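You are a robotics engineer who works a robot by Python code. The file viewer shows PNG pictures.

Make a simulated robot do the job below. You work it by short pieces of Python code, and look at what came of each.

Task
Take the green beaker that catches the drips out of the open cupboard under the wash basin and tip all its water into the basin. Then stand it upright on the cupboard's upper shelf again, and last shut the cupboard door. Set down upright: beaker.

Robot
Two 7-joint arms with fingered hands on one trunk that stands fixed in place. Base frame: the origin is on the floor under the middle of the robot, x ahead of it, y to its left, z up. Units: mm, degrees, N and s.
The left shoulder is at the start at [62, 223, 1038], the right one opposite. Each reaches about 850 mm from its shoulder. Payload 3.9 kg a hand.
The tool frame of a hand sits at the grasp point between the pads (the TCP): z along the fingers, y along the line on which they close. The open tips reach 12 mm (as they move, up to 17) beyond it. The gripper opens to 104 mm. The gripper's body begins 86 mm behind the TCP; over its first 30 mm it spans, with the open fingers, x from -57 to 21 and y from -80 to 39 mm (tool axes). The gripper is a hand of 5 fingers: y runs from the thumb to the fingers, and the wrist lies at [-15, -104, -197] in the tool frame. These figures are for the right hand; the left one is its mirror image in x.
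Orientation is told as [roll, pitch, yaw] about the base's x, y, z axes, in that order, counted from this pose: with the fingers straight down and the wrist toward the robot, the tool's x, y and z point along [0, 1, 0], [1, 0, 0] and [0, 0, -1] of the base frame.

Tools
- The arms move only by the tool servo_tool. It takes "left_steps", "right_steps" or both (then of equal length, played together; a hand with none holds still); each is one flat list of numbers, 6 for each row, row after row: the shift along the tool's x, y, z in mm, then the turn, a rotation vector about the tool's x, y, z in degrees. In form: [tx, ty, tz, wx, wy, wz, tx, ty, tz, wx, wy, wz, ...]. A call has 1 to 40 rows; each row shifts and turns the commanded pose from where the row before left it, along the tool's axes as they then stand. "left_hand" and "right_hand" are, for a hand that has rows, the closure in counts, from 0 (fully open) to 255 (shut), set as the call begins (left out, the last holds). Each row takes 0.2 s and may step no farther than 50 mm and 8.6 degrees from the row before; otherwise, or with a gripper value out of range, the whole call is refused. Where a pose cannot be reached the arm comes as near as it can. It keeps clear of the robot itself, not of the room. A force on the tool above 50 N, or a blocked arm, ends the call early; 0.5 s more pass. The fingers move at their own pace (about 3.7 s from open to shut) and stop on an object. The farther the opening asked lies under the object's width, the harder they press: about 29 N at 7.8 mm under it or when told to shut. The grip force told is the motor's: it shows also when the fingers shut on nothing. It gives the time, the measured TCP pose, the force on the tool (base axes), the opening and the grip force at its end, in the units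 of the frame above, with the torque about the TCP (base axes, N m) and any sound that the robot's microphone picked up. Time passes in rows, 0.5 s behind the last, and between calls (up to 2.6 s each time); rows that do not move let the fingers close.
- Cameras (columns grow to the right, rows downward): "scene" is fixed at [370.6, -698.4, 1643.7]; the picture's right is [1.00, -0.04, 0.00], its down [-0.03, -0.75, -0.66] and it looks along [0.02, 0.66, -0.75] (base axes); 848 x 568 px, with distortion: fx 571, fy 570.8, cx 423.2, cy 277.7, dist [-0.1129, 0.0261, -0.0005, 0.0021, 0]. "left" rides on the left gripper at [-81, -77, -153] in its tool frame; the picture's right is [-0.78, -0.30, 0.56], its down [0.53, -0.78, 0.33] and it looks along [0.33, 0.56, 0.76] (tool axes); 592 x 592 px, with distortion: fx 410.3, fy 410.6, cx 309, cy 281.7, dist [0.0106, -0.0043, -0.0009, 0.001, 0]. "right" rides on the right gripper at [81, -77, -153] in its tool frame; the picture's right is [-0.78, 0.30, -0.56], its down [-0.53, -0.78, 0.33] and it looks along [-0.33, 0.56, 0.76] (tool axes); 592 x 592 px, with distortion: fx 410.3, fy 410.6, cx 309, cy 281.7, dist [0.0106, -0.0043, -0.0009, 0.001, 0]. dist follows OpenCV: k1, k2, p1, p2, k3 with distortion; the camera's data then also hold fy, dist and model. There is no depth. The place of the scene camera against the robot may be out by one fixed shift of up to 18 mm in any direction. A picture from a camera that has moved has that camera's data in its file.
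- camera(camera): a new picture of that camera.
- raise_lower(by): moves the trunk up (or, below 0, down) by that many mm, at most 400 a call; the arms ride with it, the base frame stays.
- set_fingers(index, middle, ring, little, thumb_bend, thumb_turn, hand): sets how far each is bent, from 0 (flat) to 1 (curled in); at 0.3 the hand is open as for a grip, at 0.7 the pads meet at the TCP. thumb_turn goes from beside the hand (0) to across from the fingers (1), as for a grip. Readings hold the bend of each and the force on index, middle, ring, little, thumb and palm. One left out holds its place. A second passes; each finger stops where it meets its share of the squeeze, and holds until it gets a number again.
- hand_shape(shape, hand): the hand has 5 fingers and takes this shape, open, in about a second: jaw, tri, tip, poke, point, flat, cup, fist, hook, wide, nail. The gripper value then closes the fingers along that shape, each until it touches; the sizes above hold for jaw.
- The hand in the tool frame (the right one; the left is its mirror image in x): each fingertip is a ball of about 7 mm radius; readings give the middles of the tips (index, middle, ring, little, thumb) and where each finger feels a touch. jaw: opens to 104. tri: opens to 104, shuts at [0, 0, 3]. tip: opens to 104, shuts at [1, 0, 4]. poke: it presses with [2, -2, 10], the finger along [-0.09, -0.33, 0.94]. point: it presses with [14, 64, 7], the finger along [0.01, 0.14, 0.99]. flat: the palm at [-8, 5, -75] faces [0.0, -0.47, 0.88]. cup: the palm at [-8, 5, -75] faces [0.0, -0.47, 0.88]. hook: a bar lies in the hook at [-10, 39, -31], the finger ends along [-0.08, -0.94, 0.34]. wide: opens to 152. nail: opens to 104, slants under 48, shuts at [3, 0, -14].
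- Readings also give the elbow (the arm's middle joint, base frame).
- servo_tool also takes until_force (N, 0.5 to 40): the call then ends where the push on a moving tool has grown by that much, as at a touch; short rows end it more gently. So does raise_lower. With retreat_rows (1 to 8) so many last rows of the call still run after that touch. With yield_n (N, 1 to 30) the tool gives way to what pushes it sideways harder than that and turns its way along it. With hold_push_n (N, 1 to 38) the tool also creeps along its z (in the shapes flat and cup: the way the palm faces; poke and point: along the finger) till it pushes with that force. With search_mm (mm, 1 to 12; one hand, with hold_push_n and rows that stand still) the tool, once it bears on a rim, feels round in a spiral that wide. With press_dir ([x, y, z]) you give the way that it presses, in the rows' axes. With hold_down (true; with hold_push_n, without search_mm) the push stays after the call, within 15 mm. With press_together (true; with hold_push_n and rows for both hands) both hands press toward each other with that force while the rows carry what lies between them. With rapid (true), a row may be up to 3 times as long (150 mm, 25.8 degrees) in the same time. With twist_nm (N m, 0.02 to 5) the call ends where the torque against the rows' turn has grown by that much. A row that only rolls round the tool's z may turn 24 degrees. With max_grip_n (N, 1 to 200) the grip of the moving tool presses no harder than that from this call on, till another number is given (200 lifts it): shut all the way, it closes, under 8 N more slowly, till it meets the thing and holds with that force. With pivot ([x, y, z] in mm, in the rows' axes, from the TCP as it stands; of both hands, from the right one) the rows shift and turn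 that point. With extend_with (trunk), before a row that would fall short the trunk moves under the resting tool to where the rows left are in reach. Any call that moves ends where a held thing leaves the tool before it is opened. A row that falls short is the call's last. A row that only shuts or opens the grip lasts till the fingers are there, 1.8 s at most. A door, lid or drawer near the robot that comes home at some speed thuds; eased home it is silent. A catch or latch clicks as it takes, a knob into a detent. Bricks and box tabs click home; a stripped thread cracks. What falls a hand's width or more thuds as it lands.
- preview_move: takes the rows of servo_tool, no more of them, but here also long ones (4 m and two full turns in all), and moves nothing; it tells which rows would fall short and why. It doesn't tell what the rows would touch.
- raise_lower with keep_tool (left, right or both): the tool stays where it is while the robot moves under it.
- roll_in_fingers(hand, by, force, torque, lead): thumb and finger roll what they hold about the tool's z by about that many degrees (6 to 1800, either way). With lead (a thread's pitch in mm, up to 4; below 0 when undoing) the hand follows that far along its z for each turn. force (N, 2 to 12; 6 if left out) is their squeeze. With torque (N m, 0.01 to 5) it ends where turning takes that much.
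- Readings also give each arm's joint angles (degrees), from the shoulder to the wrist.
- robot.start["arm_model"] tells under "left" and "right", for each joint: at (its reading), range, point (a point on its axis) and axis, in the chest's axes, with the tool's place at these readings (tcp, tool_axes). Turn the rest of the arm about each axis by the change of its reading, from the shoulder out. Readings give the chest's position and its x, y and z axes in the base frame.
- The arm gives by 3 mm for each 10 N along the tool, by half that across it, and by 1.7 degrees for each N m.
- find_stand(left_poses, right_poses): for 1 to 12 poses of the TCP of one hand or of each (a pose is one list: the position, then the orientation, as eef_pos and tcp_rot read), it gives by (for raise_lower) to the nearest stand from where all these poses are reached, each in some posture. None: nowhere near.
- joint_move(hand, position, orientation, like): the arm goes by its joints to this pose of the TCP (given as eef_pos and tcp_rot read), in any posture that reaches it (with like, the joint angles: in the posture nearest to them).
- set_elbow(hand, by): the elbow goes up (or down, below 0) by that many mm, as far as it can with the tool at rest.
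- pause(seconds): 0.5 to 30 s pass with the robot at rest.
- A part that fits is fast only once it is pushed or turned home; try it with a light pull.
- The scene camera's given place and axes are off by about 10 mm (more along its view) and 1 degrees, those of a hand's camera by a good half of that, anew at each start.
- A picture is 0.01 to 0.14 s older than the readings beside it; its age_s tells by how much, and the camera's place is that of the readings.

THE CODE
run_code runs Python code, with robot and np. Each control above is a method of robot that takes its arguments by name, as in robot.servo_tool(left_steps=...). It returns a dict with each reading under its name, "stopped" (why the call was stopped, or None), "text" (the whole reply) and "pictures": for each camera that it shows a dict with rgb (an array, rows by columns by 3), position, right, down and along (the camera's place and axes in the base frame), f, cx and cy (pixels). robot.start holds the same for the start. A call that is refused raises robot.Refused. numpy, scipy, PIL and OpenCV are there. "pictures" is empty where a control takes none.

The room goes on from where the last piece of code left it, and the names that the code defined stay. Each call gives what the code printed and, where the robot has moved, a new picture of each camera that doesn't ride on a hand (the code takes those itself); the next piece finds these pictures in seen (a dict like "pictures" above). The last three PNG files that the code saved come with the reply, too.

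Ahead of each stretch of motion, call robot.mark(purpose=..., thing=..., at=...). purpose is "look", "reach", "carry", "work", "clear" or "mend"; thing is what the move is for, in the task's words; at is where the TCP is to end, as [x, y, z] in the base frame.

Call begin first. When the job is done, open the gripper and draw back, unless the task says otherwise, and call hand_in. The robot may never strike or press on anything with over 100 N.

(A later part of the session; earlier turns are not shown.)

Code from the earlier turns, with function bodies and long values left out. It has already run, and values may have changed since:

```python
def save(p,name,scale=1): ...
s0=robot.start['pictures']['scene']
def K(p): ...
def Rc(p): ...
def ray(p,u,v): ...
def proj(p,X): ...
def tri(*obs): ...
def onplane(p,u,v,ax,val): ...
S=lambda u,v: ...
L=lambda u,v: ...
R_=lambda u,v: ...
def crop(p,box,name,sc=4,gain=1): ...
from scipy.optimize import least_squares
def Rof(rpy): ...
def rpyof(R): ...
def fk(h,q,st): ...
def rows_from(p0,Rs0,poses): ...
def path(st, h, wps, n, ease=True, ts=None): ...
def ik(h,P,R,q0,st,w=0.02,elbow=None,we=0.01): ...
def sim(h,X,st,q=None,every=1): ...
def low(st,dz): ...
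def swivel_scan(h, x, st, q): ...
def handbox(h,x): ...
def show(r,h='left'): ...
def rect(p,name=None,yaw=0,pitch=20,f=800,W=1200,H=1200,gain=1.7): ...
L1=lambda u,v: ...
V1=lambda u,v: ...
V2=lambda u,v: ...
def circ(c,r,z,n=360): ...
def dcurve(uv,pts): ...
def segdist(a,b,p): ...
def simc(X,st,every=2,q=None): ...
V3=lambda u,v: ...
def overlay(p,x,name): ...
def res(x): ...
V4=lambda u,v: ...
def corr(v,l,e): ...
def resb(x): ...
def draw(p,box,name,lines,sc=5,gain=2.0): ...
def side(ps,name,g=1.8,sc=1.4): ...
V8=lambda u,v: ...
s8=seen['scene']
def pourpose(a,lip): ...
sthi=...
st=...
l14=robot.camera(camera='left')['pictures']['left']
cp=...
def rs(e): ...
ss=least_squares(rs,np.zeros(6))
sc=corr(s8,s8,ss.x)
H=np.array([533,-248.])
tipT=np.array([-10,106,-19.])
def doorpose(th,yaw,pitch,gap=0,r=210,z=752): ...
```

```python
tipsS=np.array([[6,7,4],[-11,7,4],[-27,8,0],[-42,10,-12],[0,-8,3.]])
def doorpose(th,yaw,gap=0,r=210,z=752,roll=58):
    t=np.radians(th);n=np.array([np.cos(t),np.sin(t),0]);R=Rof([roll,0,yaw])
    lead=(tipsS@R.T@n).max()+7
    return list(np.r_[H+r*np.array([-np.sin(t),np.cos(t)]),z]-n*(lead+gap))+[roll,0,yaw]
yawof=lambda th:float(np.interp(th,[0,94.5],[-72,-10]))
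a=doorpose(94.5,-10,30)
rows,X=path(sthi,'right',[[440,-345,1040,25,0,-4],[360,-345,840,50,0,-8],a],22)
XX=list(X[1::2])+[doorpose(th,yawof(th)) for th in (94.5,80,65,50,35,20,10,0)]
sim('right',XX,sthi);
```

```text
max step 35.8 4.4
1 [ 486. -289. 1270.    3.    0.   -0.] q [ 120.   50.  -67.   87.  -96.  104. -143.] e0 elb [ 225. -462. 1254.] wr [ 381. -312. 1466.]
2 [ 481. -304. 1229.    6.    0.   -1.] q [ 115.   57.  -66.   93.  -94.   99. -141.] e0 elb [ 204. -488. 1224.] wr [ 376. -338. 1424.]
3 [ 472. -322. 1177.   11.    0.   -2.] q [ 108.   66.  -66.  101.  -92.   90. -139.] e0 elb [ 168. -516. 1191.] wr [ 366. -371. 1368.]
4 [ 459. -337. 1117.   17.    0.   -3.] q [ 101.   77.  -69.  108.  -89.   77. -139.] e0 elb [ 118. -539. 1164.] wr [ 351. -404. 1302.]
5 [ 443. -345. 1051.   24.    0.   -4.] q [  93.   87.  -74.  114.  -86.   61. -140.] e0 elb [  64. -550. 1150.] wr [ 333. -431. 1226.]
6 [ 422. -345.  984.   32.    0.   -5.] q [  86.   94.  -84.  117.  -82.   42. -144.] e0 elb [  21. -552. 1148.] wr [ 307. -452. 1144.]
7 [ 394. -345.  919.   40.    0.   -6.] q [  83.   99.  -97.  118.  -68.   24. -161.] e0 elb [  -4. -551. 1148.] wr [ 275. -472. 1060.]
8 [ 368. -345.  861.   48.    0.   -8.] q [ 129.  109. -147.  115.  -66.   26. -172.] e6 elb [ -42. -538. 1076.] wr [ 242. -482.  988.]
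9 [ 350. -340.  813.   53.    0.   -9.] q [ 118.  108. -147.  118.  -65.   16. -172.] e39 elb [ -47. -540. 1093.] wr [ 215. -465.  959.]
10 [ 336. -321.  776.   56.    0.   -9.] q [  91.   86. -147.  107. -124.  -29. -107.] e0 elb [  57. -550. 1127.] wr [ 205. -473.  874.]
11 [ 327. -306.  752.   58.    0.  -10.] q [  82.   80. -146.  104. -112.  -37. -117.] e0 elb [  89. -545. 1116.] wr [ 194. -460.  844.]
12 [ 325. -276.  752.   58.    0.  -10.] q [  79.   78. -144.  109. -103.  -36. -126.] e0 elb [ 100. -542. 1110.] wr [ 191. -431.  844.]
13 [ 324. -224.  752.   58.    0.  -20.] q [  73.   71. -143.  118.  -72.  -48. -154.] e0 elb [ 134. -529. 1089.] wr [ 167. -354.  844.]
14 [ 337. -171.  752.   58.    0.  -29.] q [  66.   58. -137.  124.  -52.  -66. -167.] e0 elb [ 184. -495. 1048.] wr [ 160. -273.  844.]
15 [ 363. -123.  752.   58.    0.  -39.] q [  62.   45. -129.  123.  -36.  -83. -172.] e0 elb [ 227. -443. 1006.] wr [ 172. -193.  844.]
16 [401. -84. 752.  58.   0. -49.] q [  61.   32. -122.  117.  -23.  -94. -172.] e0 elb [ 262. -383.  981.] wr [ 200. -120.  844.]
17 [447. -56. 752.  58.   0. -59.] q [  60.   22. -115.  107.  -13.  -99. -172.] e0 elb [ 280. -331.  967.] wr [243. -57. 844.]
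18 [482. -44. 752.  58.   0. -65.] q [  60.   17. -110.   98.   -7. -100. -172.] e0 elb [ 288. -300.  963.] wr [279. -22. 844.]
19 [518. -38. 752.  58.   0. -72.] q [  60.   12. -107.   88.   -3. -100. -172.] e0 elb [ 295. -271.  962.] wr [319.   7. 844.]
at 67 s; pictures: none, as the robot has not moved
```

```python
robot.mark(purpose='reach',thing='cupboard door',at=[327,-306,752])
st=robot.raise_lower(by=260);show(st);show(st,'right')
def arc(roll,yaws,ths,**k): return [doorpose(th,float(np.interp(th,[0,94.5],yaws)),roll=roll,**k) for th in ths]
opts={}
for nm,roll,yaws,w in (('A',58,[-72,-10],[[440,-345,1040,25,0,-4],[360,-345,840,50,0,-8]]),
                     ('B',68,[-72,-18],[[450,-320,1060,45,0,-12],[375,-335,860,65,0,-17]]),
                     ('C',75,[-72,-22],[[470,-310,1060,55,0,-18],[390,-335,860,73,0,-22]])):
    a=doorpose(94.5,yaws[1],25,roll=roll)
    rows,X=path(st,'right',w+[a],22)
    XX=list(X)+arc(roll,yaws,np.linspace(94.5,0,16))
    rr=rows_from(st['right_eef_pos'],Rof(st['right_tcp_rot']),[(x[:3],Rof(x[3:])) for x in XX])
    print(nm,robot.preview_move(right_steps=rr)['text'])
    sim('right',XX,st,every=3)
```

```text
_rot [-68.0, 0.0, 42.1]
  force [0.2, 0.2, 0.7]
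  torque [0.02, -0.04, -0.04]
  gripper_width 101.8
  grip_force 0.1
  finger forces [0.0, 0.0, 0.1, 0.0, 0.0, 0.1]
  joint angles [32.0, 13.7, -82.1, 107.1, -40.4, -79.0, 155.7]
  elbow [182.4, 284.7, 860.0]
  chest [-10.4, -1.7, 1147.0] [0.998, 0.0001, -0.0625] [-262.0, 129.0]
stopped None t 70.8
  eef_pos [489.6, -277.7, 1294.9]
  tcp_rot [0.5, 0.1, 0.0]
  force [-0.1, 0.8, -0.4]
  torque [-0.02, 0.01, 0.01]
  gripper_width 103.6
  grip_force 0.1
  finger forces [0.0, 0.0, 0.0, 0.1, 0.1, 0.0]
  joint angles [124.0, 44.9, -67.6, 81.7, -97.2, 106.7, -144.9]
  elbow [234.8, -442.0, 1272.8]
  chest [-10.4, -1.7, 1147.0] [0.998, 0.0001, -0.0625] [-262.0, 129.0]
max step 36.0 4.5
A right hand would fall short: row 16, 17, 18, 19, 20, 21, 22, 24, 25, 26, 27, 28, 29, 30, 31, 32, 33, 34, 35, 36, 37, 38 (row 16: joint 3, 7 at its end (1 is at the shoulder); short by 6.0 mm and 1.0 degrees; the last pose is in reach with the trunk moved by -100.0 mm; with extend_with the robot looks for a place from which the rows are in reach)
right fingertips at the last pose, as now bent (base frame): [[541.0, -94.0, 757.0], [534.0, -98.0, 742.0], [522.0, -102.0, 730.0], [498.0, -107.0, 727.0], [501.0, 16.0, 751.0]]
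1 [ 489. -283. 1283.    1.    0.   -0.] q [ 122.   47.  -67.   84.  -97.  105. -144.] e0 elb [ 231. -451. 1265.] wr [ 384. -302. 1480.]
4 [ 481. -304. 1227.    6.    0.   -1.] q [ 115.   57.  -66.   94.  -94.   98. -141.] e0 elb [ 204. -489. 1223.] wr [ 376. -339. 1422.]
7 [ 466. -330. 1146.   14.    0.   -2.] q [ 104.   72.  -67.  105.  -91.   84. -139.] e0 elb [ 144. -529. 1174.] wr [ 359. -388. 1334.]
10 [ 443. -345. 1050.   24.    0.   -4.] q [  92.   87.  -73.  114.  -86.   61. -140.] e0 elb [  63. -550. 1149.] wr [ 332. -432. 1224.]
13 [ 407. -345.  949.   36.    0.   -6.] q [  82.   97.  -88.  118.  -77.   32. -151.] e0 elb [   5. -551. 1150.] wr [ 290. -463. 1099.]
16 [ 368. -345.  859.   48.    0.   -8.] q [ 129.  109. -147.  115.  -67.   26. -172.] e7 elb [ -44. -536. 1074.] wr [ 241. -482.  986.]
19 [ 342. -328.  792.   55.    0.   -9.] q [ 111.  103. -147.  120.  -64.    6. -172.] e52 elb [ -28. -546. 1110.] wr [ 207. -447.  945.]
22 [ 327. -301.  752.   58.    0.  -10.] q [  82.   80. -146.  105. -111.  -37. -118.] e0 elb [  91. -544. 1115.] wr [ 193. -455.  844.]
25 [ 323. -231.  752.   58.    0.  -18.] q [  74.   72. -142.  118.  -76.  -46. -151.] e0 elb [ 126. -532. 1092.] wr [ 169. -364.  844.]
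28 [ 340. -164.  752.   58.    0.  -31.] q [  65.   57. -135.  124.  -50.  -68. -169.] e0 elb [ 188. -491. 1041.] wr [ 161. -262.  844.]
31 [ 377. -107.  752.   58.    0.  -43.] q [  61.   39. -127.  121.  -31.  -88. -172.] e0 elb [ 244. -419.  994.] wr [ 181. -164.  844.]
34 [430. -64. 752.  58.   0. -55.] q [  60.   25. -117.  111.  -16.  -98. -172.] e0 elb [ 276. -348.  970.] wr [227. -77. 844.]
37 [495. -41. 752.  58.   0. -68.] q [  60.   15. -109.   95.   -6. -100. -172.] e0 elb [ 292. -289.  962.] wr [293. -10. 844.]
38 [518. -38. 752.  58.   0. -72.] q [  60.   12. -107.   89.   -3. -100. -172.] e0 elb [ 295. -271.  962.] wr [319.   7. 844.]
max step 36.6 5.4
B right hand would fall short: row 15, 16, 17, 18, 19, 20, 21, 22, 26, 30, 31, 32, 33, 34, 35, 36, 37, 38 (row 15: joint 3, 7 at its end (1 is at the shoulder); short by 19.0 mm and 2.0 degrees; the last pose is in reach with the trunk moved by 50.0 mm; with extend_with the robot looks for a place from which the rows are in reach)
right fingertips at the last pose, as now bent (base frame): [[541.0, -94.0, 758.0], [536.0, -97.0, 742.0], [526.0, -100.0, 728.0], [504.0, -106.0, 721.0], [502.0, 16.0, 752.0]]
1 [ 489. -280. 1284.    3.    0.   -1.] q [ 122.   47.  -67.   84.  -96.  105. -143.] e0 elb [ 231. -452. 1264.] wr [ 384. -305. 1480.]
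4 [ 484. -292. 1232.   15.    0.   -4.] q [ 113.   58.  -64.   94.  -91.   95. -134.] e0 elb [ 201. -493. 1216.] wr [ 375. -350. 1418.]
7 [ 471. -307. 1154.   30.    0.   -8.] q [  99.   75.  -64.  107.  -85.   74. -128.] e0 elb [ 126. -536. 1164.] wr [ 351. -404. 1317.]
10 [ 450. -320. 1060.   45.    0.  -12.] q [  86.   92.  -75.  116.  -78.   42. -131.] e0 elb [  36. -552. 1149.] wr [ 316. -445. 1188.]
13 [ 416. -330.  957.   57.    0.  -15.] q [  89.  100. -105.  118.  -45.   15. -169.] e0 elb [  -8. -550. 1142.] wr [ 270. -471. 1051.]
16 [ 377. -335.  864.   65.    0.  -17.] q [ 128.  116. -147.  118.  -56.   20. -172.] e32 elb [ -76. -522. 1055.] wr [ 212. -476.  970.]
19 [ 346. -320.  794.   67.    0.  -18.] q [ 148.  147. -147.  111.  -77.   51. -172.] e54 elb [-113. -411.  915.] wr [ 178. -493.  909.]
22 [ 327. -302.  752.   68.    0.  -18.] q [ 143.  147. -147.  113.  -78.   50. -172.] e88 elb [-133. -411.  928.] wr [ 159. -487.  903.]
25 [ 323. -230.  752.   68.    0.  -25.] q [ 132.  147. -147.  126.  -81.   38. -166.] e131 elb [-172. -411.  963.] wr [ 128. -442.  927.]
28 [ 341. -163.  752.   68.    0.  -36.] q [ 128.  147. -147.  138. -103.   32. -139.] e188 elb [-186. -411.  980.] wr [ 116. -397.  964.]
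31 [ 378. -106.  752.   68.    0.  -47.] q [ 129.  147. -147.  144. -120.   35. -117.] e250 elb [-181. -411.  973.] wr [ 119. -373.  990.]
34 [431. -64. 752.  68.   0. -58.] q [ 135.  147. -147.  144. -125.   41. -106.] e314 elb [-161. -411.  952.] wr [ 135. -373. 1001.]
37 [495. -41. 752.  68.   0. -68.] q [ 142.  147. -147.  144. -131.   47.  -96.] e373 elb [-138. -411.  932.] wr [ 151. -373. 1014.]
38 [518. -38. 752.  68.   0. -72.] q [ 144.  147. -147.  144. -133.   49.  -93.] e391 elb [-131. -411.  926.] wr [ 155. -373. 1019.]
max step 41.5 6.3
C right hand would fall short: row 14, 15, 16, 17, 18, 19, 20, 21, 22, 38 (row 14: joint 3, 7 at its end (1 is at the shoulder); short by 7.0 mm and 1.0 degrees; the last pose is in reach with the trunk moved by 50.0 mm; with extend_with the robot looks for a place from which the rows are in reach)
right fingertips at the last pose, as now bent (base frame): [[541.0, -94.0, 759.0], [538.0, -96.0, 742.0], [530.0, -99.0, 727.0], [509.0, -104.0, 717.0], [502.0, 16.0, 752.0]]
1 [ 490. -279. 1286.    4.    0.   -1.] q [ 122.   47.  -67.   83.  -96.  105. -143.] e0 elb [ 232. -450. 1265.] wr [ 385. -304. 1482.]
4 [ 488. -285. 1244.   17.    0.   -6.] q [ 114.   57.  -64.   92.  -92.   95. -132.] e0 elb [ 207. -488. 1221.] wr [ 377. -347. 1428.]
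7 [ 483. -295. 1175.   35.    0.  -12.] q [ 100.   73.  -63.  106.  -87.   73. -121.] e0 elb [ 139. -532. 1167.] wr [ 355. -395. 1329.]
10 [ 473. -307. 1085.   51.    0.  -17.] q [  86.   89.  -72.  116.  -83.   39. -118.] e0 elb [  51. -551. 1148.] wr [ 325. -432. 1197.]
13 [ 446. -323.  978.   65.    0.  -20.] q [ 100.   97. -114.  118.  -41.    8. -166.] e0 elb [   8. -551. 1134.] wr [ 283. -460. 1049.]
16 [ 396. -335.  872.   73.    0.  -22.] q [ 128.  117. -147.  119.  -50.   15. -172.] e48 elb [ -77. -522. 1054.] wr [ 210. -472.  971.]
19 [ 355. -322.  797.   75.    0.  -22.] q [ 148.  147. -147.  110.  -71.   48. -172.] e67 elb [-117. -411.  917.] wr [ 173. -498.  902.]
22 [ 327. -303.  752.   75.    0.  -22.] q [ 142.  147. -147.  112.  -72.   47. -172.] e101 elb [-139. -411.  933.] wr [ 151. -490.  896.]
25 [ 323. -231.  752.   75.    0.  -29.] q [ 131.  147. -147.  125.  -74.   35. -169.] e143 elb [-177. -411.  969.] wr [ 120. -446.  920.]
28 [ 341. -163.  752.   75.    0.  -39.] q [ 126.  147. -147.  137.  -97.   28. -141.] e199 elb [-190. -411.  986.] wr [ 111. -400.  958.]
31 [ 378. -106.  752.   75.    0.  -49.] q [ 128.  147. -147.  144. -119.   31. -115.] e260 elb [-186. -411.  980.] wr [ 115. -373.  987.]
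34 [432. -64. 752.  75.   0. -59.] q [ 134.  147. -147.  144. -125.   36. -105.] e321 elb [-167. -411.  957.] wr [ 131. -373.  998.]
37 [496. -41. 752.  75.   0. -69.] q [ 140.  147. -147.  144. -131.   43.  -95.] e378 elb [-144. -411.  937.] wr [ 147. -373. 1011.]
38 [519. -38. 752.  75.   0. -72.] q [ 143.  147. -147.  144. -133.   45.  -92.] e396 elb [-136. -411.  931.] wr [ 152. -373. 1015.]
at 71 s; pictures: scene
```

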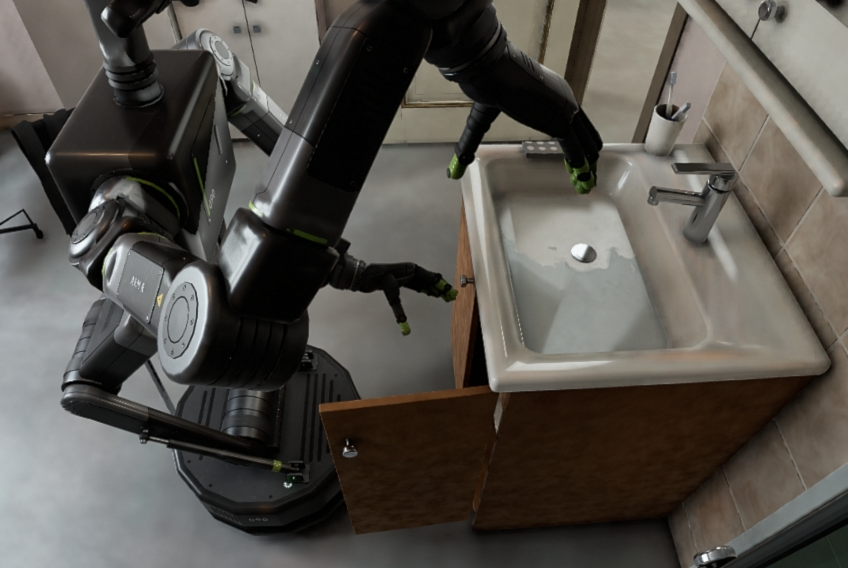

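```python
tipsO=np.array([[6,59,3],[-11,59,4],[-28,60,0],[7,66,-15],[-11,67,-15],[-28,66,-19],[8,65,-35],[-11,66,-35]],float)
tipsF=np.array([[10,102,-21],[-10,106,-19],[-30,102,-23.]])
def dpose(th,o,tips,gap=0,r=200,z=745):
    t=np.radians(th);n=np.array([np.cos(t),np.sin(t),0]);R=Rof(o);T=tips@R.T
    lead=((T-T[0])@n).max()+7
    return list(np.r_[H+r*np.array([-np.sin(t),np.cos(t)]),z]-n*(lead+gap)-T[0])+list(o)
def plan(o0,o1,tips,z,r,verbose=False):
    o0=np.array(o0,float);o1=np.array(o1,float)
    a=dpose(94.5,o0,tips,25,r,z)
    rows,X=path(st,'right',[[a[0]+70,a[1]-12,960]+list(o0*.7),a],22)
    A=[dpose(th,o1+(o0-o1)*th/94.5,tips,0,r,z) for th in np.linspace(94.5,0,16)]
    XX=list(X)+A
    rr=rows_from(st['right_eef_pos'],Rof(st['right_tcp_rot']),[(x[:3],Rof(x[3:])) for x in XX])
    t=robot.preview_move(right_steps=rr)['text'].split('\n')[0];print(o0,o1,len(tips),t[:200])
    if t.startswith('every'): sim('right',XX[1::2],st,every=3)
for o0,o1,tips,z in (([20,10,15],[5,0,0],tipsO,715),([20,15,10],[5,0,0],tipsO,715),([20,5,15],[10,-15,0],tipsO,735),([20,25,35],[0,18,5],tipsF,755),([15,20,45],[0,15,10],tipsF,755),([30,25,30],[0,18,5],tipsF,755)):
    plan(o0,o1,tips,z,200)
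```

```text
max step 36.9 1.7
[20. 10. 15.] [5. 0. 0.] 8 right hand would fall short: row 32, 38 (row 32: joint 5 at its end (1 is at the shoulder); short by 14.0 mm and 1.0 degrees; the last pose is in reach with the trunk moved by -50.0 mm; with extend_wi
max step 36.6 1.7
[20. 15. 10.] [5. 0. 0.] 8 right hand would fall short: row 37, 38 (row 37: the arm would meet the other arm; short by 15.0 mm and 1.0 degrees; the last pose is in reach with the trunk moved by -50.0 mm; with extend_with the ro
max step 36.1 1.6
[20.  5. 15.] [ 10. -15.   0.] 8 right hand would fall short: row 31, 32, 33, 34, 35, 36, 37, 38 (row 31: joint 5, 7 at its end (1 is at the shoulder); short by 12.0 mm and 1.0 degrees; the last pose is in reach with the trunk moved 
max step 35.0 2.7
[20. 25. 35.] [ 0. 18.  5.] 3 right hand would fall short: row 15, 16, 17, 18, 19, 20, 22 (row 15: joint 3, 7 at its end (1 is at the shoulder); short by 32.0 mm and 2.0 degrees; another posture of the arm reaches the last pose; w
max step 35.3 3.1
[15. 20. 45.] [ 0. 15. 10.] 3 right hand would fall short: row 11, 12, 13, 14, 15, 16, 17, 18, 19, 20, 21 (row 11: joint 7 at its end (1 is at the shoulder); short by 9.0 mm and 1.0 degrees; another posture of the arm reaches the 
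max step 35.1 2.8
[30. 25. 30.] [ 0. 18.  5.] 3 right hand would fall short: row 16, 17, 18, 19, 20, 22 (row 16: joint 3, 7 at its end (1 is at the shoulder); short by 8.0 mm and 1.0 degrees; another posture of the arm reaches the last pose; with e
at 71 s; pictures: scene
```

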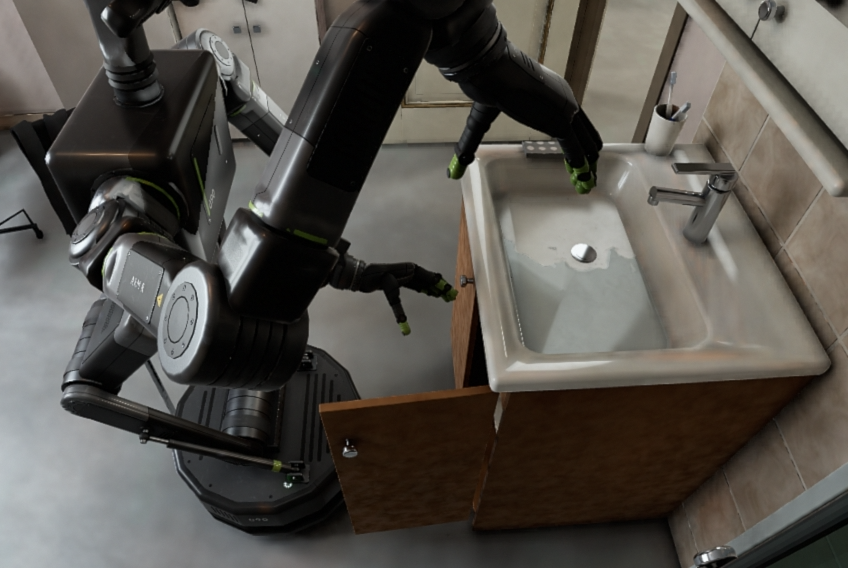

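```python
import io,contextlib
lrows,XL=path(st,'left',[[405,210,820,-68,0,34]],16);lrows=lrows+[0.]*6*6
def plan(o0,o1,tips,z,r):
    o0=np.array(o0,float);o1=np.array(o1,float)
    a=dpose(94.5,o0,tips,22,r,z)
    with contextlib.redirect_stdout(io.StringIO()): rows,X=path(st,'right',[[a[0]+80,a[1]-8,960]+list(o0*.7),a],22)
    A=[dpose(th,o1+(o0-o1)*th/94.5,tips,0,r,z) for th in np.linspace(94.5,-2,16)]
    XX=list(X)+A
    rr=rows_from(st['right_eef_pos'],Rof(st['right_tcp_rot']),[(x[:3],Rof(x[3:])) for x in XX])
    t=robot.preview_move(right_steps=rr,left_steps=lrows+[0.]*6*16)['text'].split('\n')[0]
    q=np.array(st['right_joint angles']);Qs=[];El=[]
    for x in XX[1::2]: q,e,pts=ik('right',np.array(x[:3]),Rof(x[3:]),q,st);Qs.append(q);El.append(pts[3])
    print(o0,o1,z,r,t[:110],'\n    min',np.min(Qs,0).round(),'max',np.max(Qs,0).round(),'elbow y',np.min(El,0)[1].round())
for o0,o1 in (([20,15,10],[5,0,0]),([20,15,10],[0,-5,10]),([15,15,10],[0,0,10]),([15,10,10],[0,-10,15]),([15,18,8],[-5,-5,10])):
    plan(o0,o1,tipsO,715,190)
```

```text
max step 25.2 0.7
[20. 15. 10.] [5. 0. 0.] 715 190 every row is in reach 
    min [  53.   31. -104.   87. -162.   26. -145.] max [121.  91. -67. 130. -88. 105. -89.] elbow y -552.0
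[20. 15. 10.] [ 0. -5. 10.] 715 190 right hand would fall short: row 32, 33 (row 32: joint 5 at its end (1 is at the shoulder); short by 9.0 mm an 
    min [  38.   24. -130.   87. -164.   26. -145.] max [121.  91. -67. 129. -88. 105. -66.] elbow y -552.0
[15. 15. 10.] [ 0.  0. 10.] 715 190 every row is in reach 
    min [  56.   33. -104.   87. -160.   31. -143.] max [121.  90. -67. 130. -89. 105. -96.] elbow y -552.0
[15. 10. 10.] [  0. -10.  15.] 715 190 right hand would fall short: row 30, 31, 32, 33, 34, 35, 36, 37, 38 (row 30: joint 5 at its end (1 is at the s 
    min [  -9.   18. -139.   88. -164.   25. -156.] max [121.  93. -20. 131. -90. 105. -60.] elbow y -552.0
[15. 18.  8.] [-5. -5. 10.] 715 190 every row is in reach 
    min [  56.   27. -114.   87. -164.   35. -143.] max [121.  89. -67. 131. -89. 105. -85.] elbow y -551.0
at 71 s; pictures: scene
```

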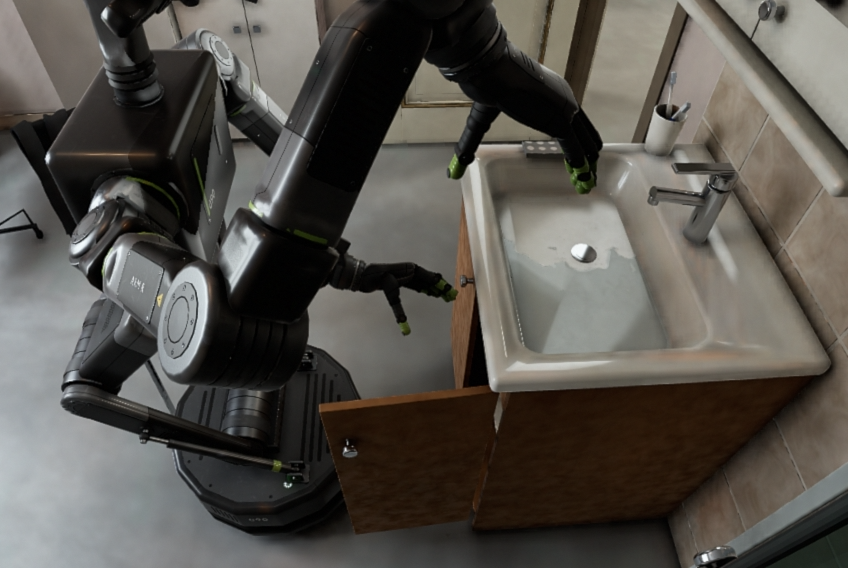

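```python
o0=np.array([16,15,10.]);o1=np.array([0,0,8.]);ZT,RT=718,192
a=dpose(94.5,o0,tipsO,22,RT,ZT);print(np.array(a))
rows,X=path(st,'right',[[a[0]+80,a[1]-10,960]+list(o0*.7),a],22)
for x in X[13:]: print(x.round(),(x[:3]+Rof(x[3:])@tipsO[0]).round(),(x[:3]+Rof(x[3:])@[0,-60,2]).round())
robot.mark(purpose='reach',thing='cupboard door',at=[float(round(v)) for v in a[:3]])
st=robot.servo_tool(right_steps=rows,left_steps=lrows);show(st);show(st,'right')
r1=robot.camera(camera='right')['pictures']['right'];l15=robot.camera(camera='left')['pictures']['left']
side([l15,r1],'a.png',g=1.5)
```

```text
[ 289.2 -308.3  734.5   16.    15.    10. ]
max step 36.3 1.5
[ 353. -318.  915.   12.   12.    8.] [ 409. -304.  902.] [ 295. -326.  925.]
[ 342. -318.  884.   13.   12.    8.] [ 398. -303.  870.] [ 284. -325.  895.]
[ 332. -317.  854.   14.   13.    9.] [ 387. -302.  840.] [ 273. -325.  866.]
[ 322. -316.  827.   14.   13.    9.] [ 377. -300.  812.] [ 264. -324.  839.]
[ 313. -314.  802.   15.   14.    9.] [ 368. -299.  787.] [ 255. -323.  815.]
[ 305. -313.  781.   15.   14.    9.] [ 360. -297.  765.] [ 248. -322.  793.]
[ 299. -311.  762.   16.   15.   10.] [ 354. -295.  746.] [ 241. -320.  775.]
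[ 293. -310.  746.   16.   15.   10.] [ 348. -293.  730.] [ 236. -319.  760.]
[ 289. -308.  734.   16.   15.   10.] [ 344. -292.  718.] [ 232. -318.  748.]
stopped None t 76.4
  eef_pos [406.0, 211.8, 820.3]
  tcp_rot [-67.8, 0.0, 33.9]
  force [0.3, -0.6, 0.8]
  torque [0.02, -0.03, 0.01]
  gripper_width 101.8
  grip_force 0.1
  finger forces [0.1, 0.0, 0.1, 0.1, 0.0, 0.1]
  joint angles [-14.1, 57.5, -24.6, 123.4, -38.0, -24.5, 159.3]
  elbow [-12.6, 495.6, 966.9]
  chest [-12.9, -0.4, 1147.2] [0.9982, 0.0, -0.0602] [-262.0, 129.0]
stopped None t 76.4
  eef_pos [288.9, -310.4, 735.8]
  tcp_rot [15.4, 14.8, 9.7]
  force [-0.1, -0.7, 0.3]
  torque [0.0, 0.04, 0.01]
  gripper_width 103.6
  grip_force 0.1
  finger forces [0.1, 0.0, 0.0, 0.0, 0.0, 0.0]
  joint angles [64.4, 85.6, -104.0, 122.1, -124.3, 30.3, -132.8]
  elbow [63.9, -547.8, 1120.5]
  chest [-12.9, -0.4, 1147.2] [0.9982, 0.0, -0.0602] [-262.0, 129.0]
at 76 s; pictures: scene, a.png
```

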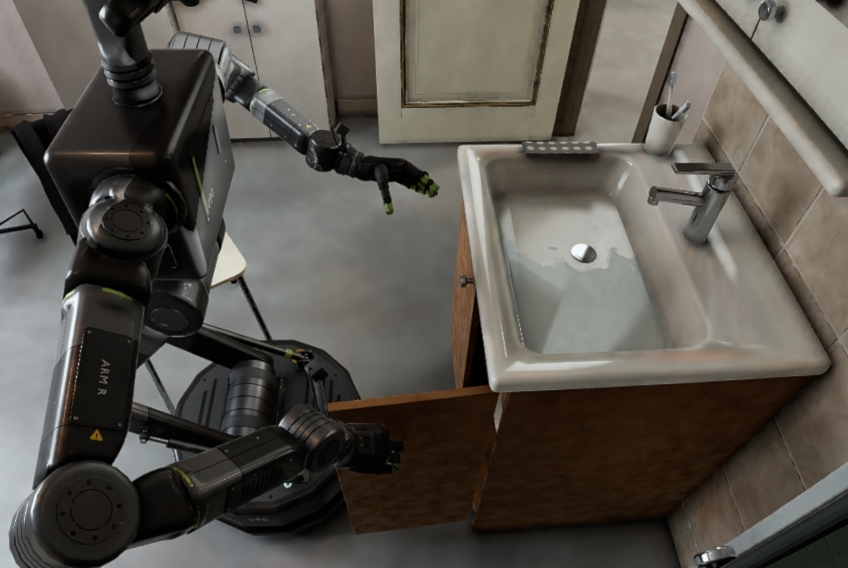

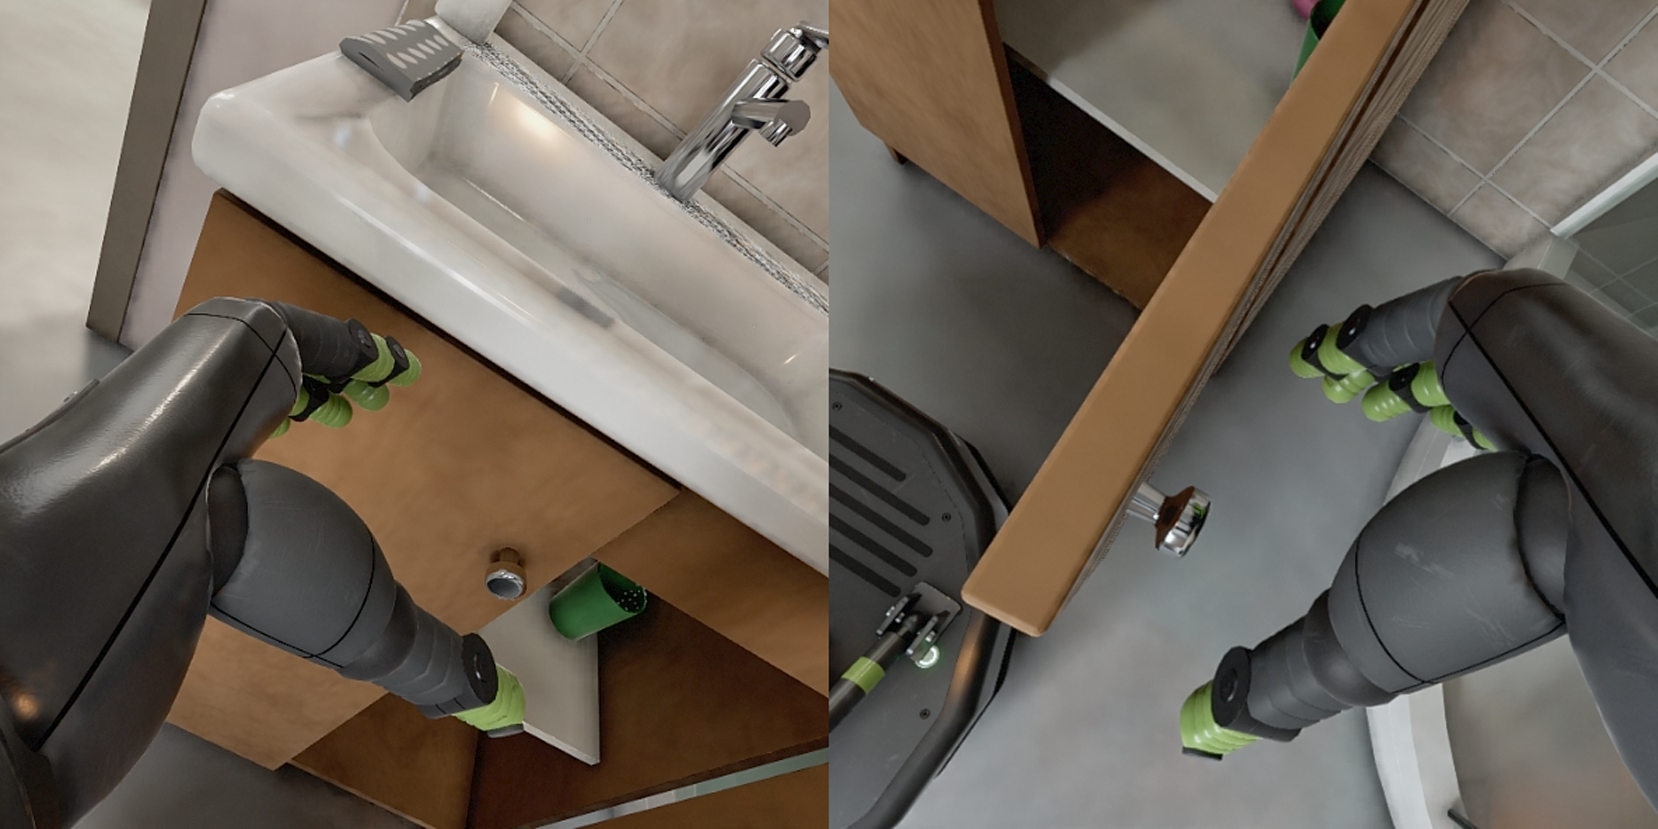

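```python
print('base edge radius',[np.linalg.norm(onplane(r1,(1012-829)/1.4,505/1.4,2,z)[:2]).round() for z in (50,150,200)])
n=26;u=np.arange(1,n+1)/n;u=0.25*u+0.75*(0.5-0.5*np.cos(np.pi*u))
s_=101.3+(7-101.3)*u
A=[dpose(min(t,94.5),o1+(o0-o1)*min(t,94.5)/94.5,tipsO,max(t-94.5,0)*np.pi/180*RT,RT,ZT) for t in s_]
rows=rows_from(st['right_eef_pos'],Rof(st['right_tcp_rot']),[(x[:3],Rof(x[3:])) for x in A])
pv=robot.preview_move(right_steps=rows)['text'];print(pv,np.array(A[-1]))
assert pv.startswith('every row')
end=dpose(0,o1,tipsO,0,RT,ZT);print(np.array(end))
robot.mark(purpose='work',thing='cupboard door',at=[float(round(v)) for v in end[:3]])
st=robot.servo_tool(right_steps=rows);show(st,'right');print(st['text'].split('chest axes')[1])
r2=robot.camera(camera='right')['pictures']['right'];l16=robot.camera(camera='left')['pictures']['left']
side([l16,r2],'a.png',g=1.5)
```

```text
base edge radius [np.float64(261.0), np.float64(272.0), np.float64(278.0)]
every row is in reach
right fingertips at the last pose, as now bent (base frame): [[493.0, -59.0, 719.0], [496.0, -76.0, 718.0], [499.0, -93.0, 721.0], [499.0, -108.0, 740.0], [378.0, -82.0, 722.0]] [436.6 -73.7 722.    1.2   1.1   8.1]
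[456.7 -70.2 721.    0.    0.    8. ]
stopped None t 82.9
  eef_pos [434.9, -73.0, 723.4]
  tcp_rot [1.2, 1.1, 8.4]
  force [-0.3, -0.3, -0.4]
  torque [0.0, 0.01, 0.0]
  gripper_width 103.6
  grip_force 0.0
  finger forces [0.0, 0.1, 0.0, 0.0, 0.1, 0.0]
  joint angles [62.5, 34.3, -95.7, 108.6, -158.8, 67.7, -97.2]
  elbow [270.2, -391.1, 1000.2]
  chest [-13.0, 0.5, 1148.7] [0.9982, 0.0, -0.0605] [-262.0, 129.0]
: [[0.9982, 0.0, -0.0605], [0.0, 1.0, -0.0008], [0.0605, 0.0008, 0.9982]]
at 83 s; pictures: scene, a.png
```

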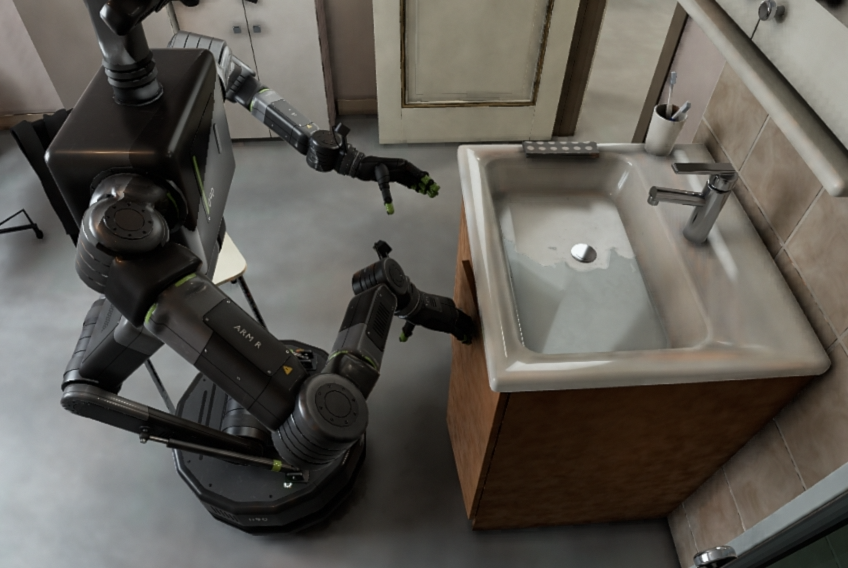

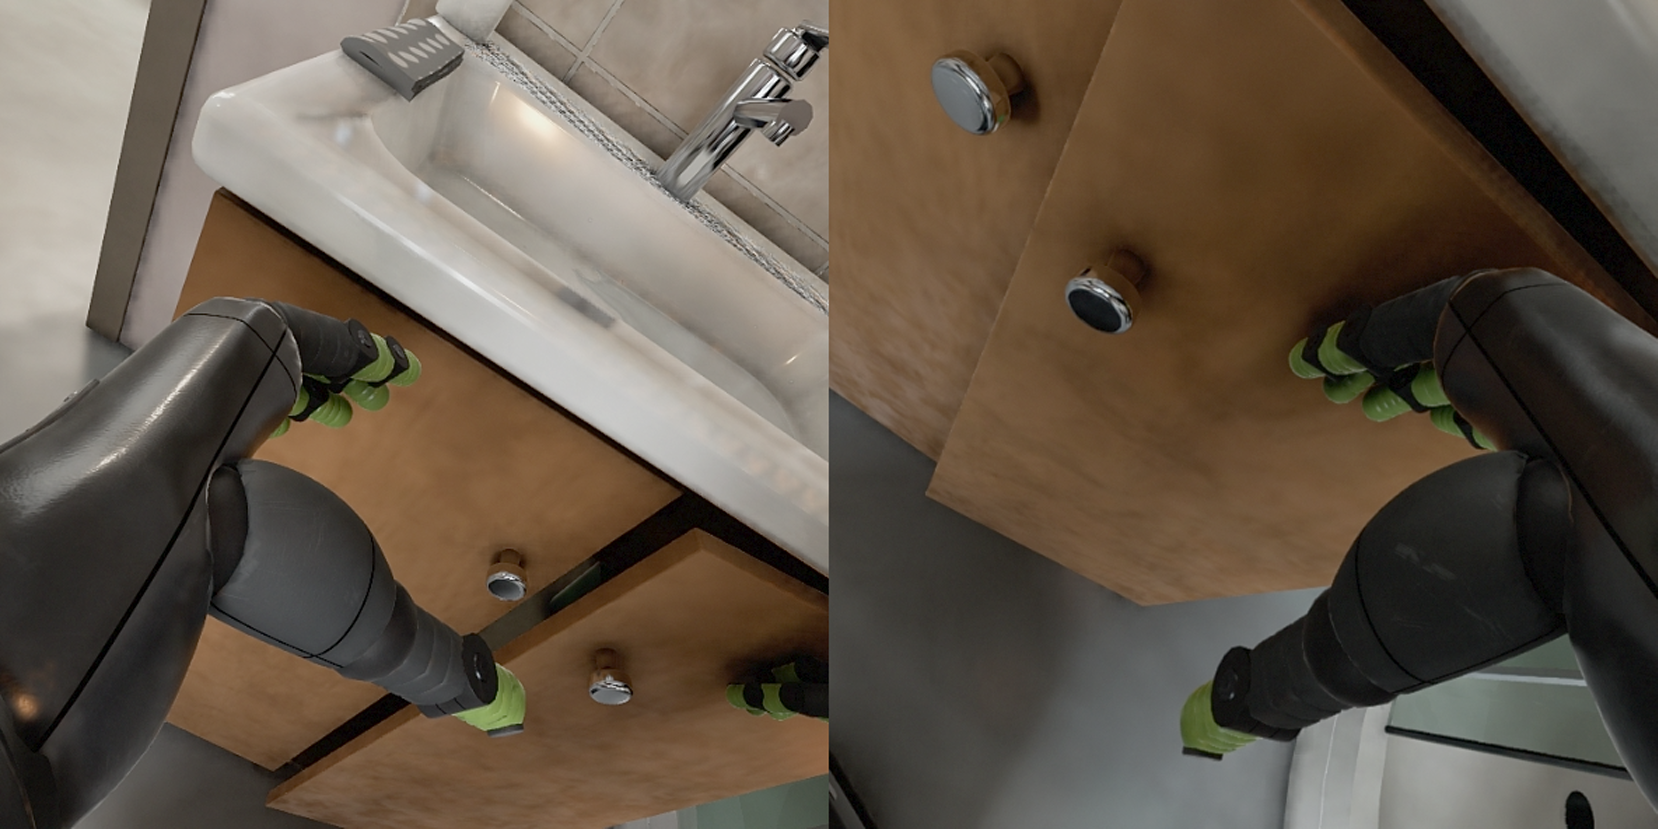

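```python
P0=np.array(st['right_eef_pos']);O0=np.array(st['right_tcp_rot'])
poses=[(P0+np.array([34,2,0])*k/10,Rof(O0+(np.array([0,-1,8])-O0)*min(k/6,1))) for k in range(1,11)]
rows=rows_from(P0,Rof(O0),poses)
st=robot.servo_tool(right_steps=rows,until_force=6);show(st,'right');print(st.get('right_touch'),st['right_bend']);print(st['text'].split('chest axes')[1])
r3=robot.camera(camera='right')['pictures']['right'];l17=robot.camera(camera='left')['pictures']['left']
side([l17,r3],'a.png',g=1.5)
```

```text
stopped stopped in row 10 (right hand): the force on the tool changed by as much as was asked; the commanded pose now lies on the row's line, as far along as the tool got t 85.5
  eef_pos [462.1, -71.8, 723.4]
  tcp_rot [0.2, -1.1, 7.7]
  force [-3.6, -0.4, 0.4]
  torque [-0.03, -0.09, -0.08]
  gripper_width 103.0
  grip_force 0.1
  finger forces [0.0, 4.1, 0.1, 0.0, 0.0, 0.0]
  joint angles [63.1, 32.5, -95.4, 104.2, -160.0, 66.3, -97.8]
  elbow [272.8, -380.2, 998.2]
  chest [-13.4, 0.5, 1148.7] [0.9982, 0.0, -0.0602] [-263.0, 128.0]
[None, [-11.8, 70.6, -11.5], None, None, None] [0.3, 0.32, 0.3, 0.3, 0.3, 0.97]
: [[0.9982, 0.0, -0.0602], [0.0, 1.0, -0.0008], [0.0602, 0.0008, 0.9982]]
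heard: click
stopped in row 10 (right hand): the force on the tool changed by as much as was asked; the commanded pose now lies on the row's line, as far along as the tool got
at 86 s; pictures: scene, a.png
```

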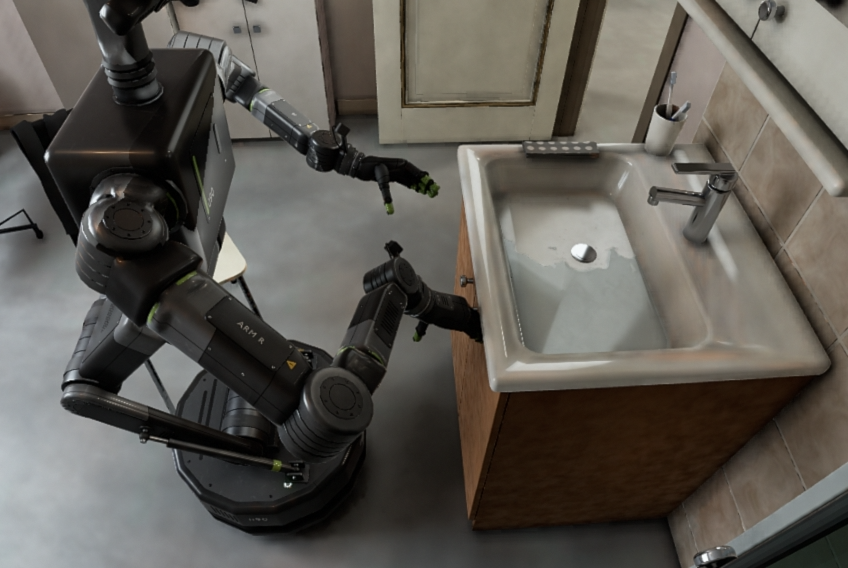

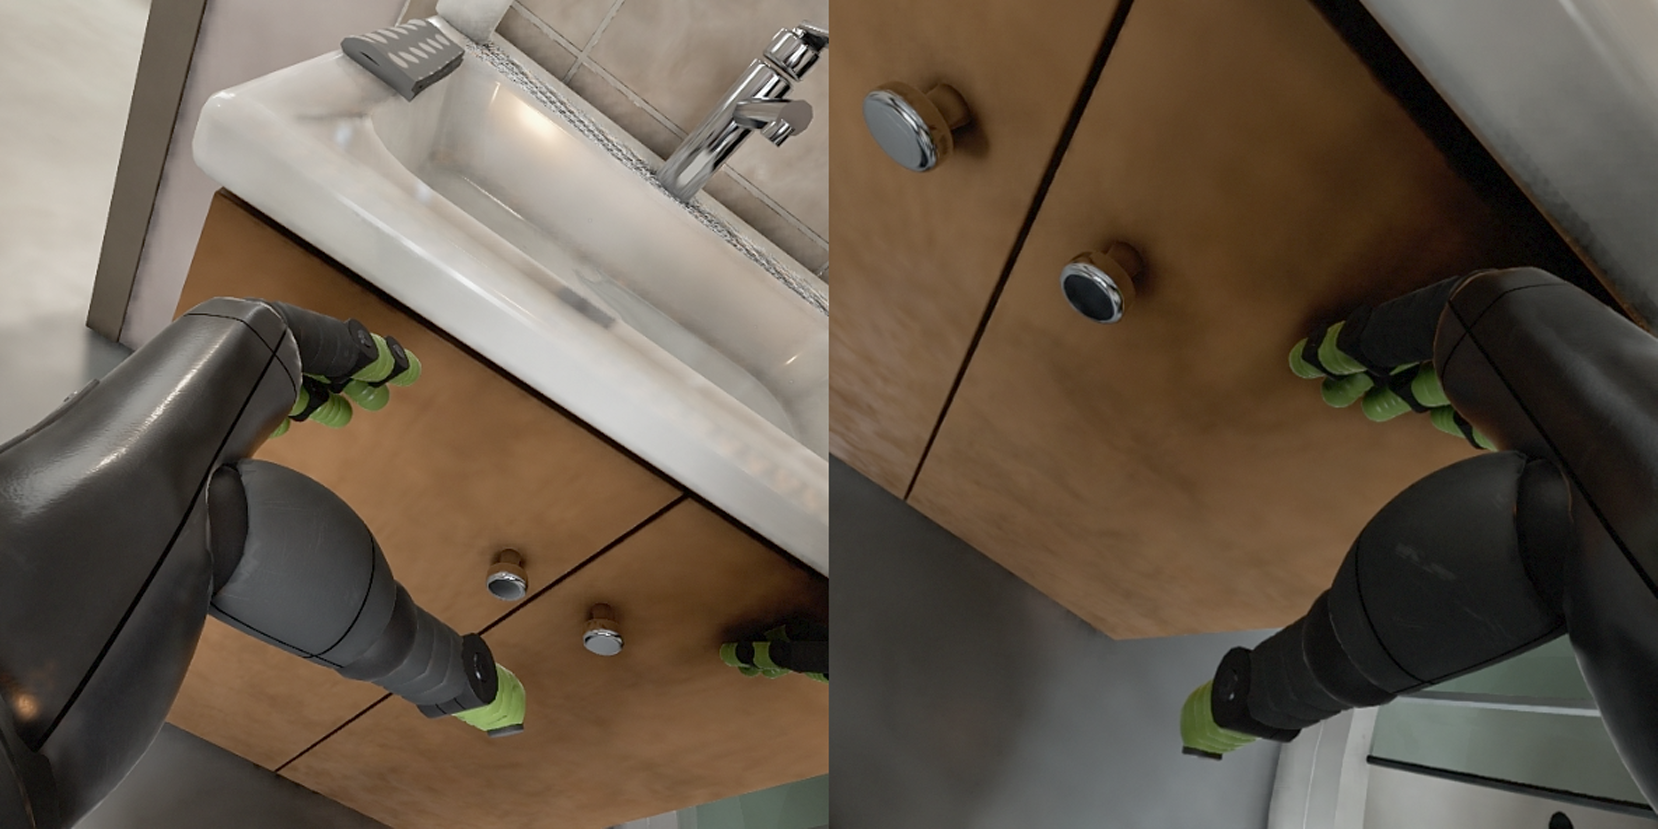

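```python
rows,X=path(st,'right',[[360,-90,750,0,8,6]],8)
pv=robot.preview_move(right_steps=rows)['text'];print(pv)
assert pv.startswith('every row')
robot.mark(purpose='clear',thing='cupboard door',at=[360,-90,750])
st=robot.servo_tool(right_steps=rows);show(st,'right');print(st['text'].split('chest axes')[1])
r4=robot.camera(camera='right')['pictures']['right'];l18=robot.camera(camera='left')['pictures']['left']
side([l18,r4],'a.png',g=1.5)
```

```text
max step 17.6 1.5
every row is in reach
right fingertips at the last pose, as now bent (base frame): [[419.0, -78.0, 739.0], [419.0, -95.0, 738.0], [424.0, -112.0, 742.0], [426.0, -127.0, 761.0], [304.0, -97.0, 756.0]]
stopped None t 87.6
  eef_pos [362.2, -90.9, 749.3]
  tcp_rot [0.2, 7.9, 5.9]
  force [-0.4, -0.4, 0.4]
  torque [0.01, 0.03, -0.02]
  gripper_width 103.9
  grip_force 0.0
  finger forces [0.0, 0.0, 0.1, 0.0, 0.0, 0.0]
  joint angles [62.9, 38.6, -95.7, 122.6, -153.0, 79.7, -93.9]
  elbow [259.0, -410.4, 1006.0]
  chest [-13.3, 0.5, 1148.7] [0.9982, 0.0, -0.0604] [-263.0, 128.0]
: [[0.9982, 0.0, -0.0604], [0.0, 1.0, -0.0008], [0.0604, 0.0008, 0.9982]]
at 88 s; pictures: scene, a.png
```

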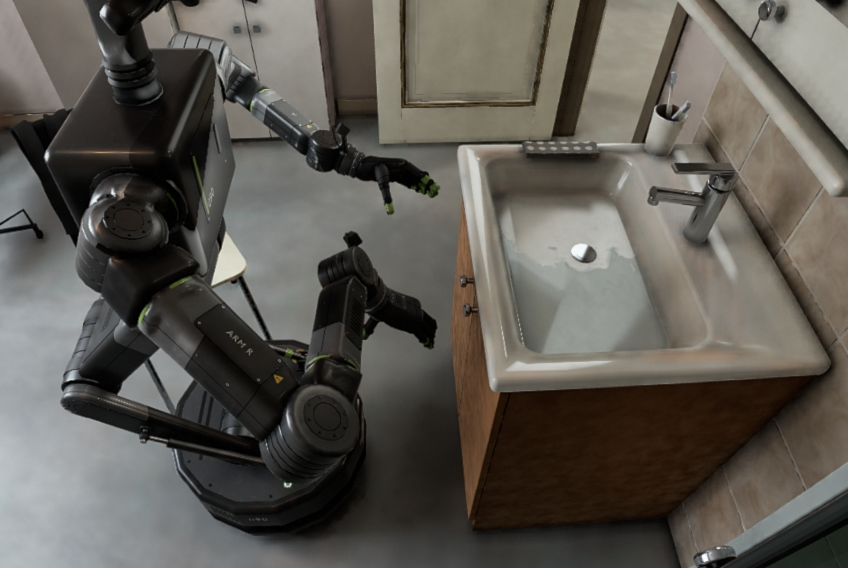

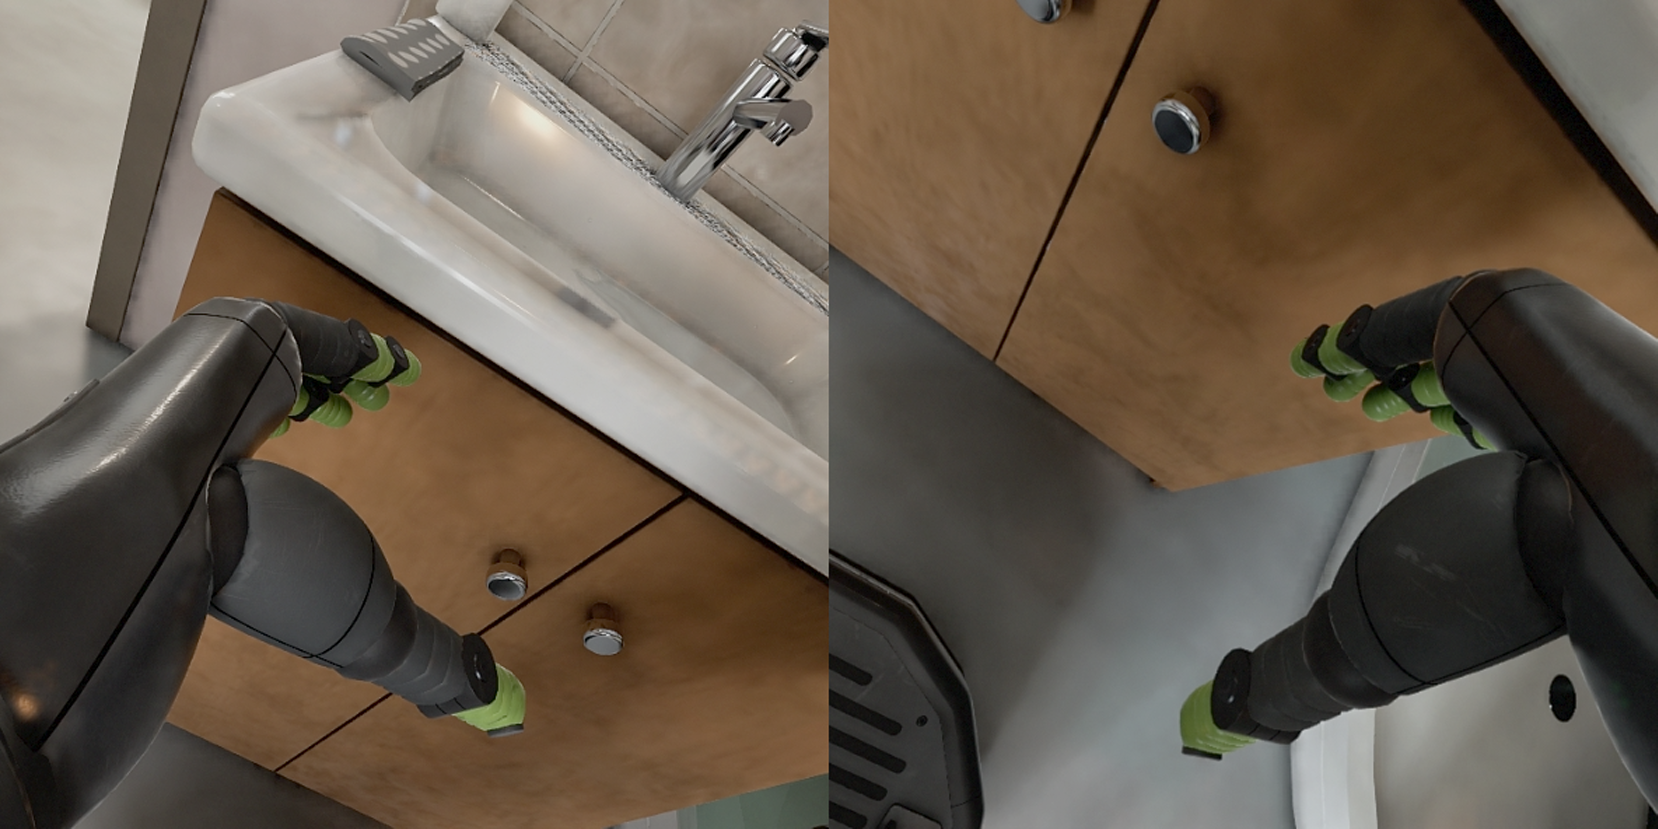

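Request:
hand_in()

```text
Handed in.
```

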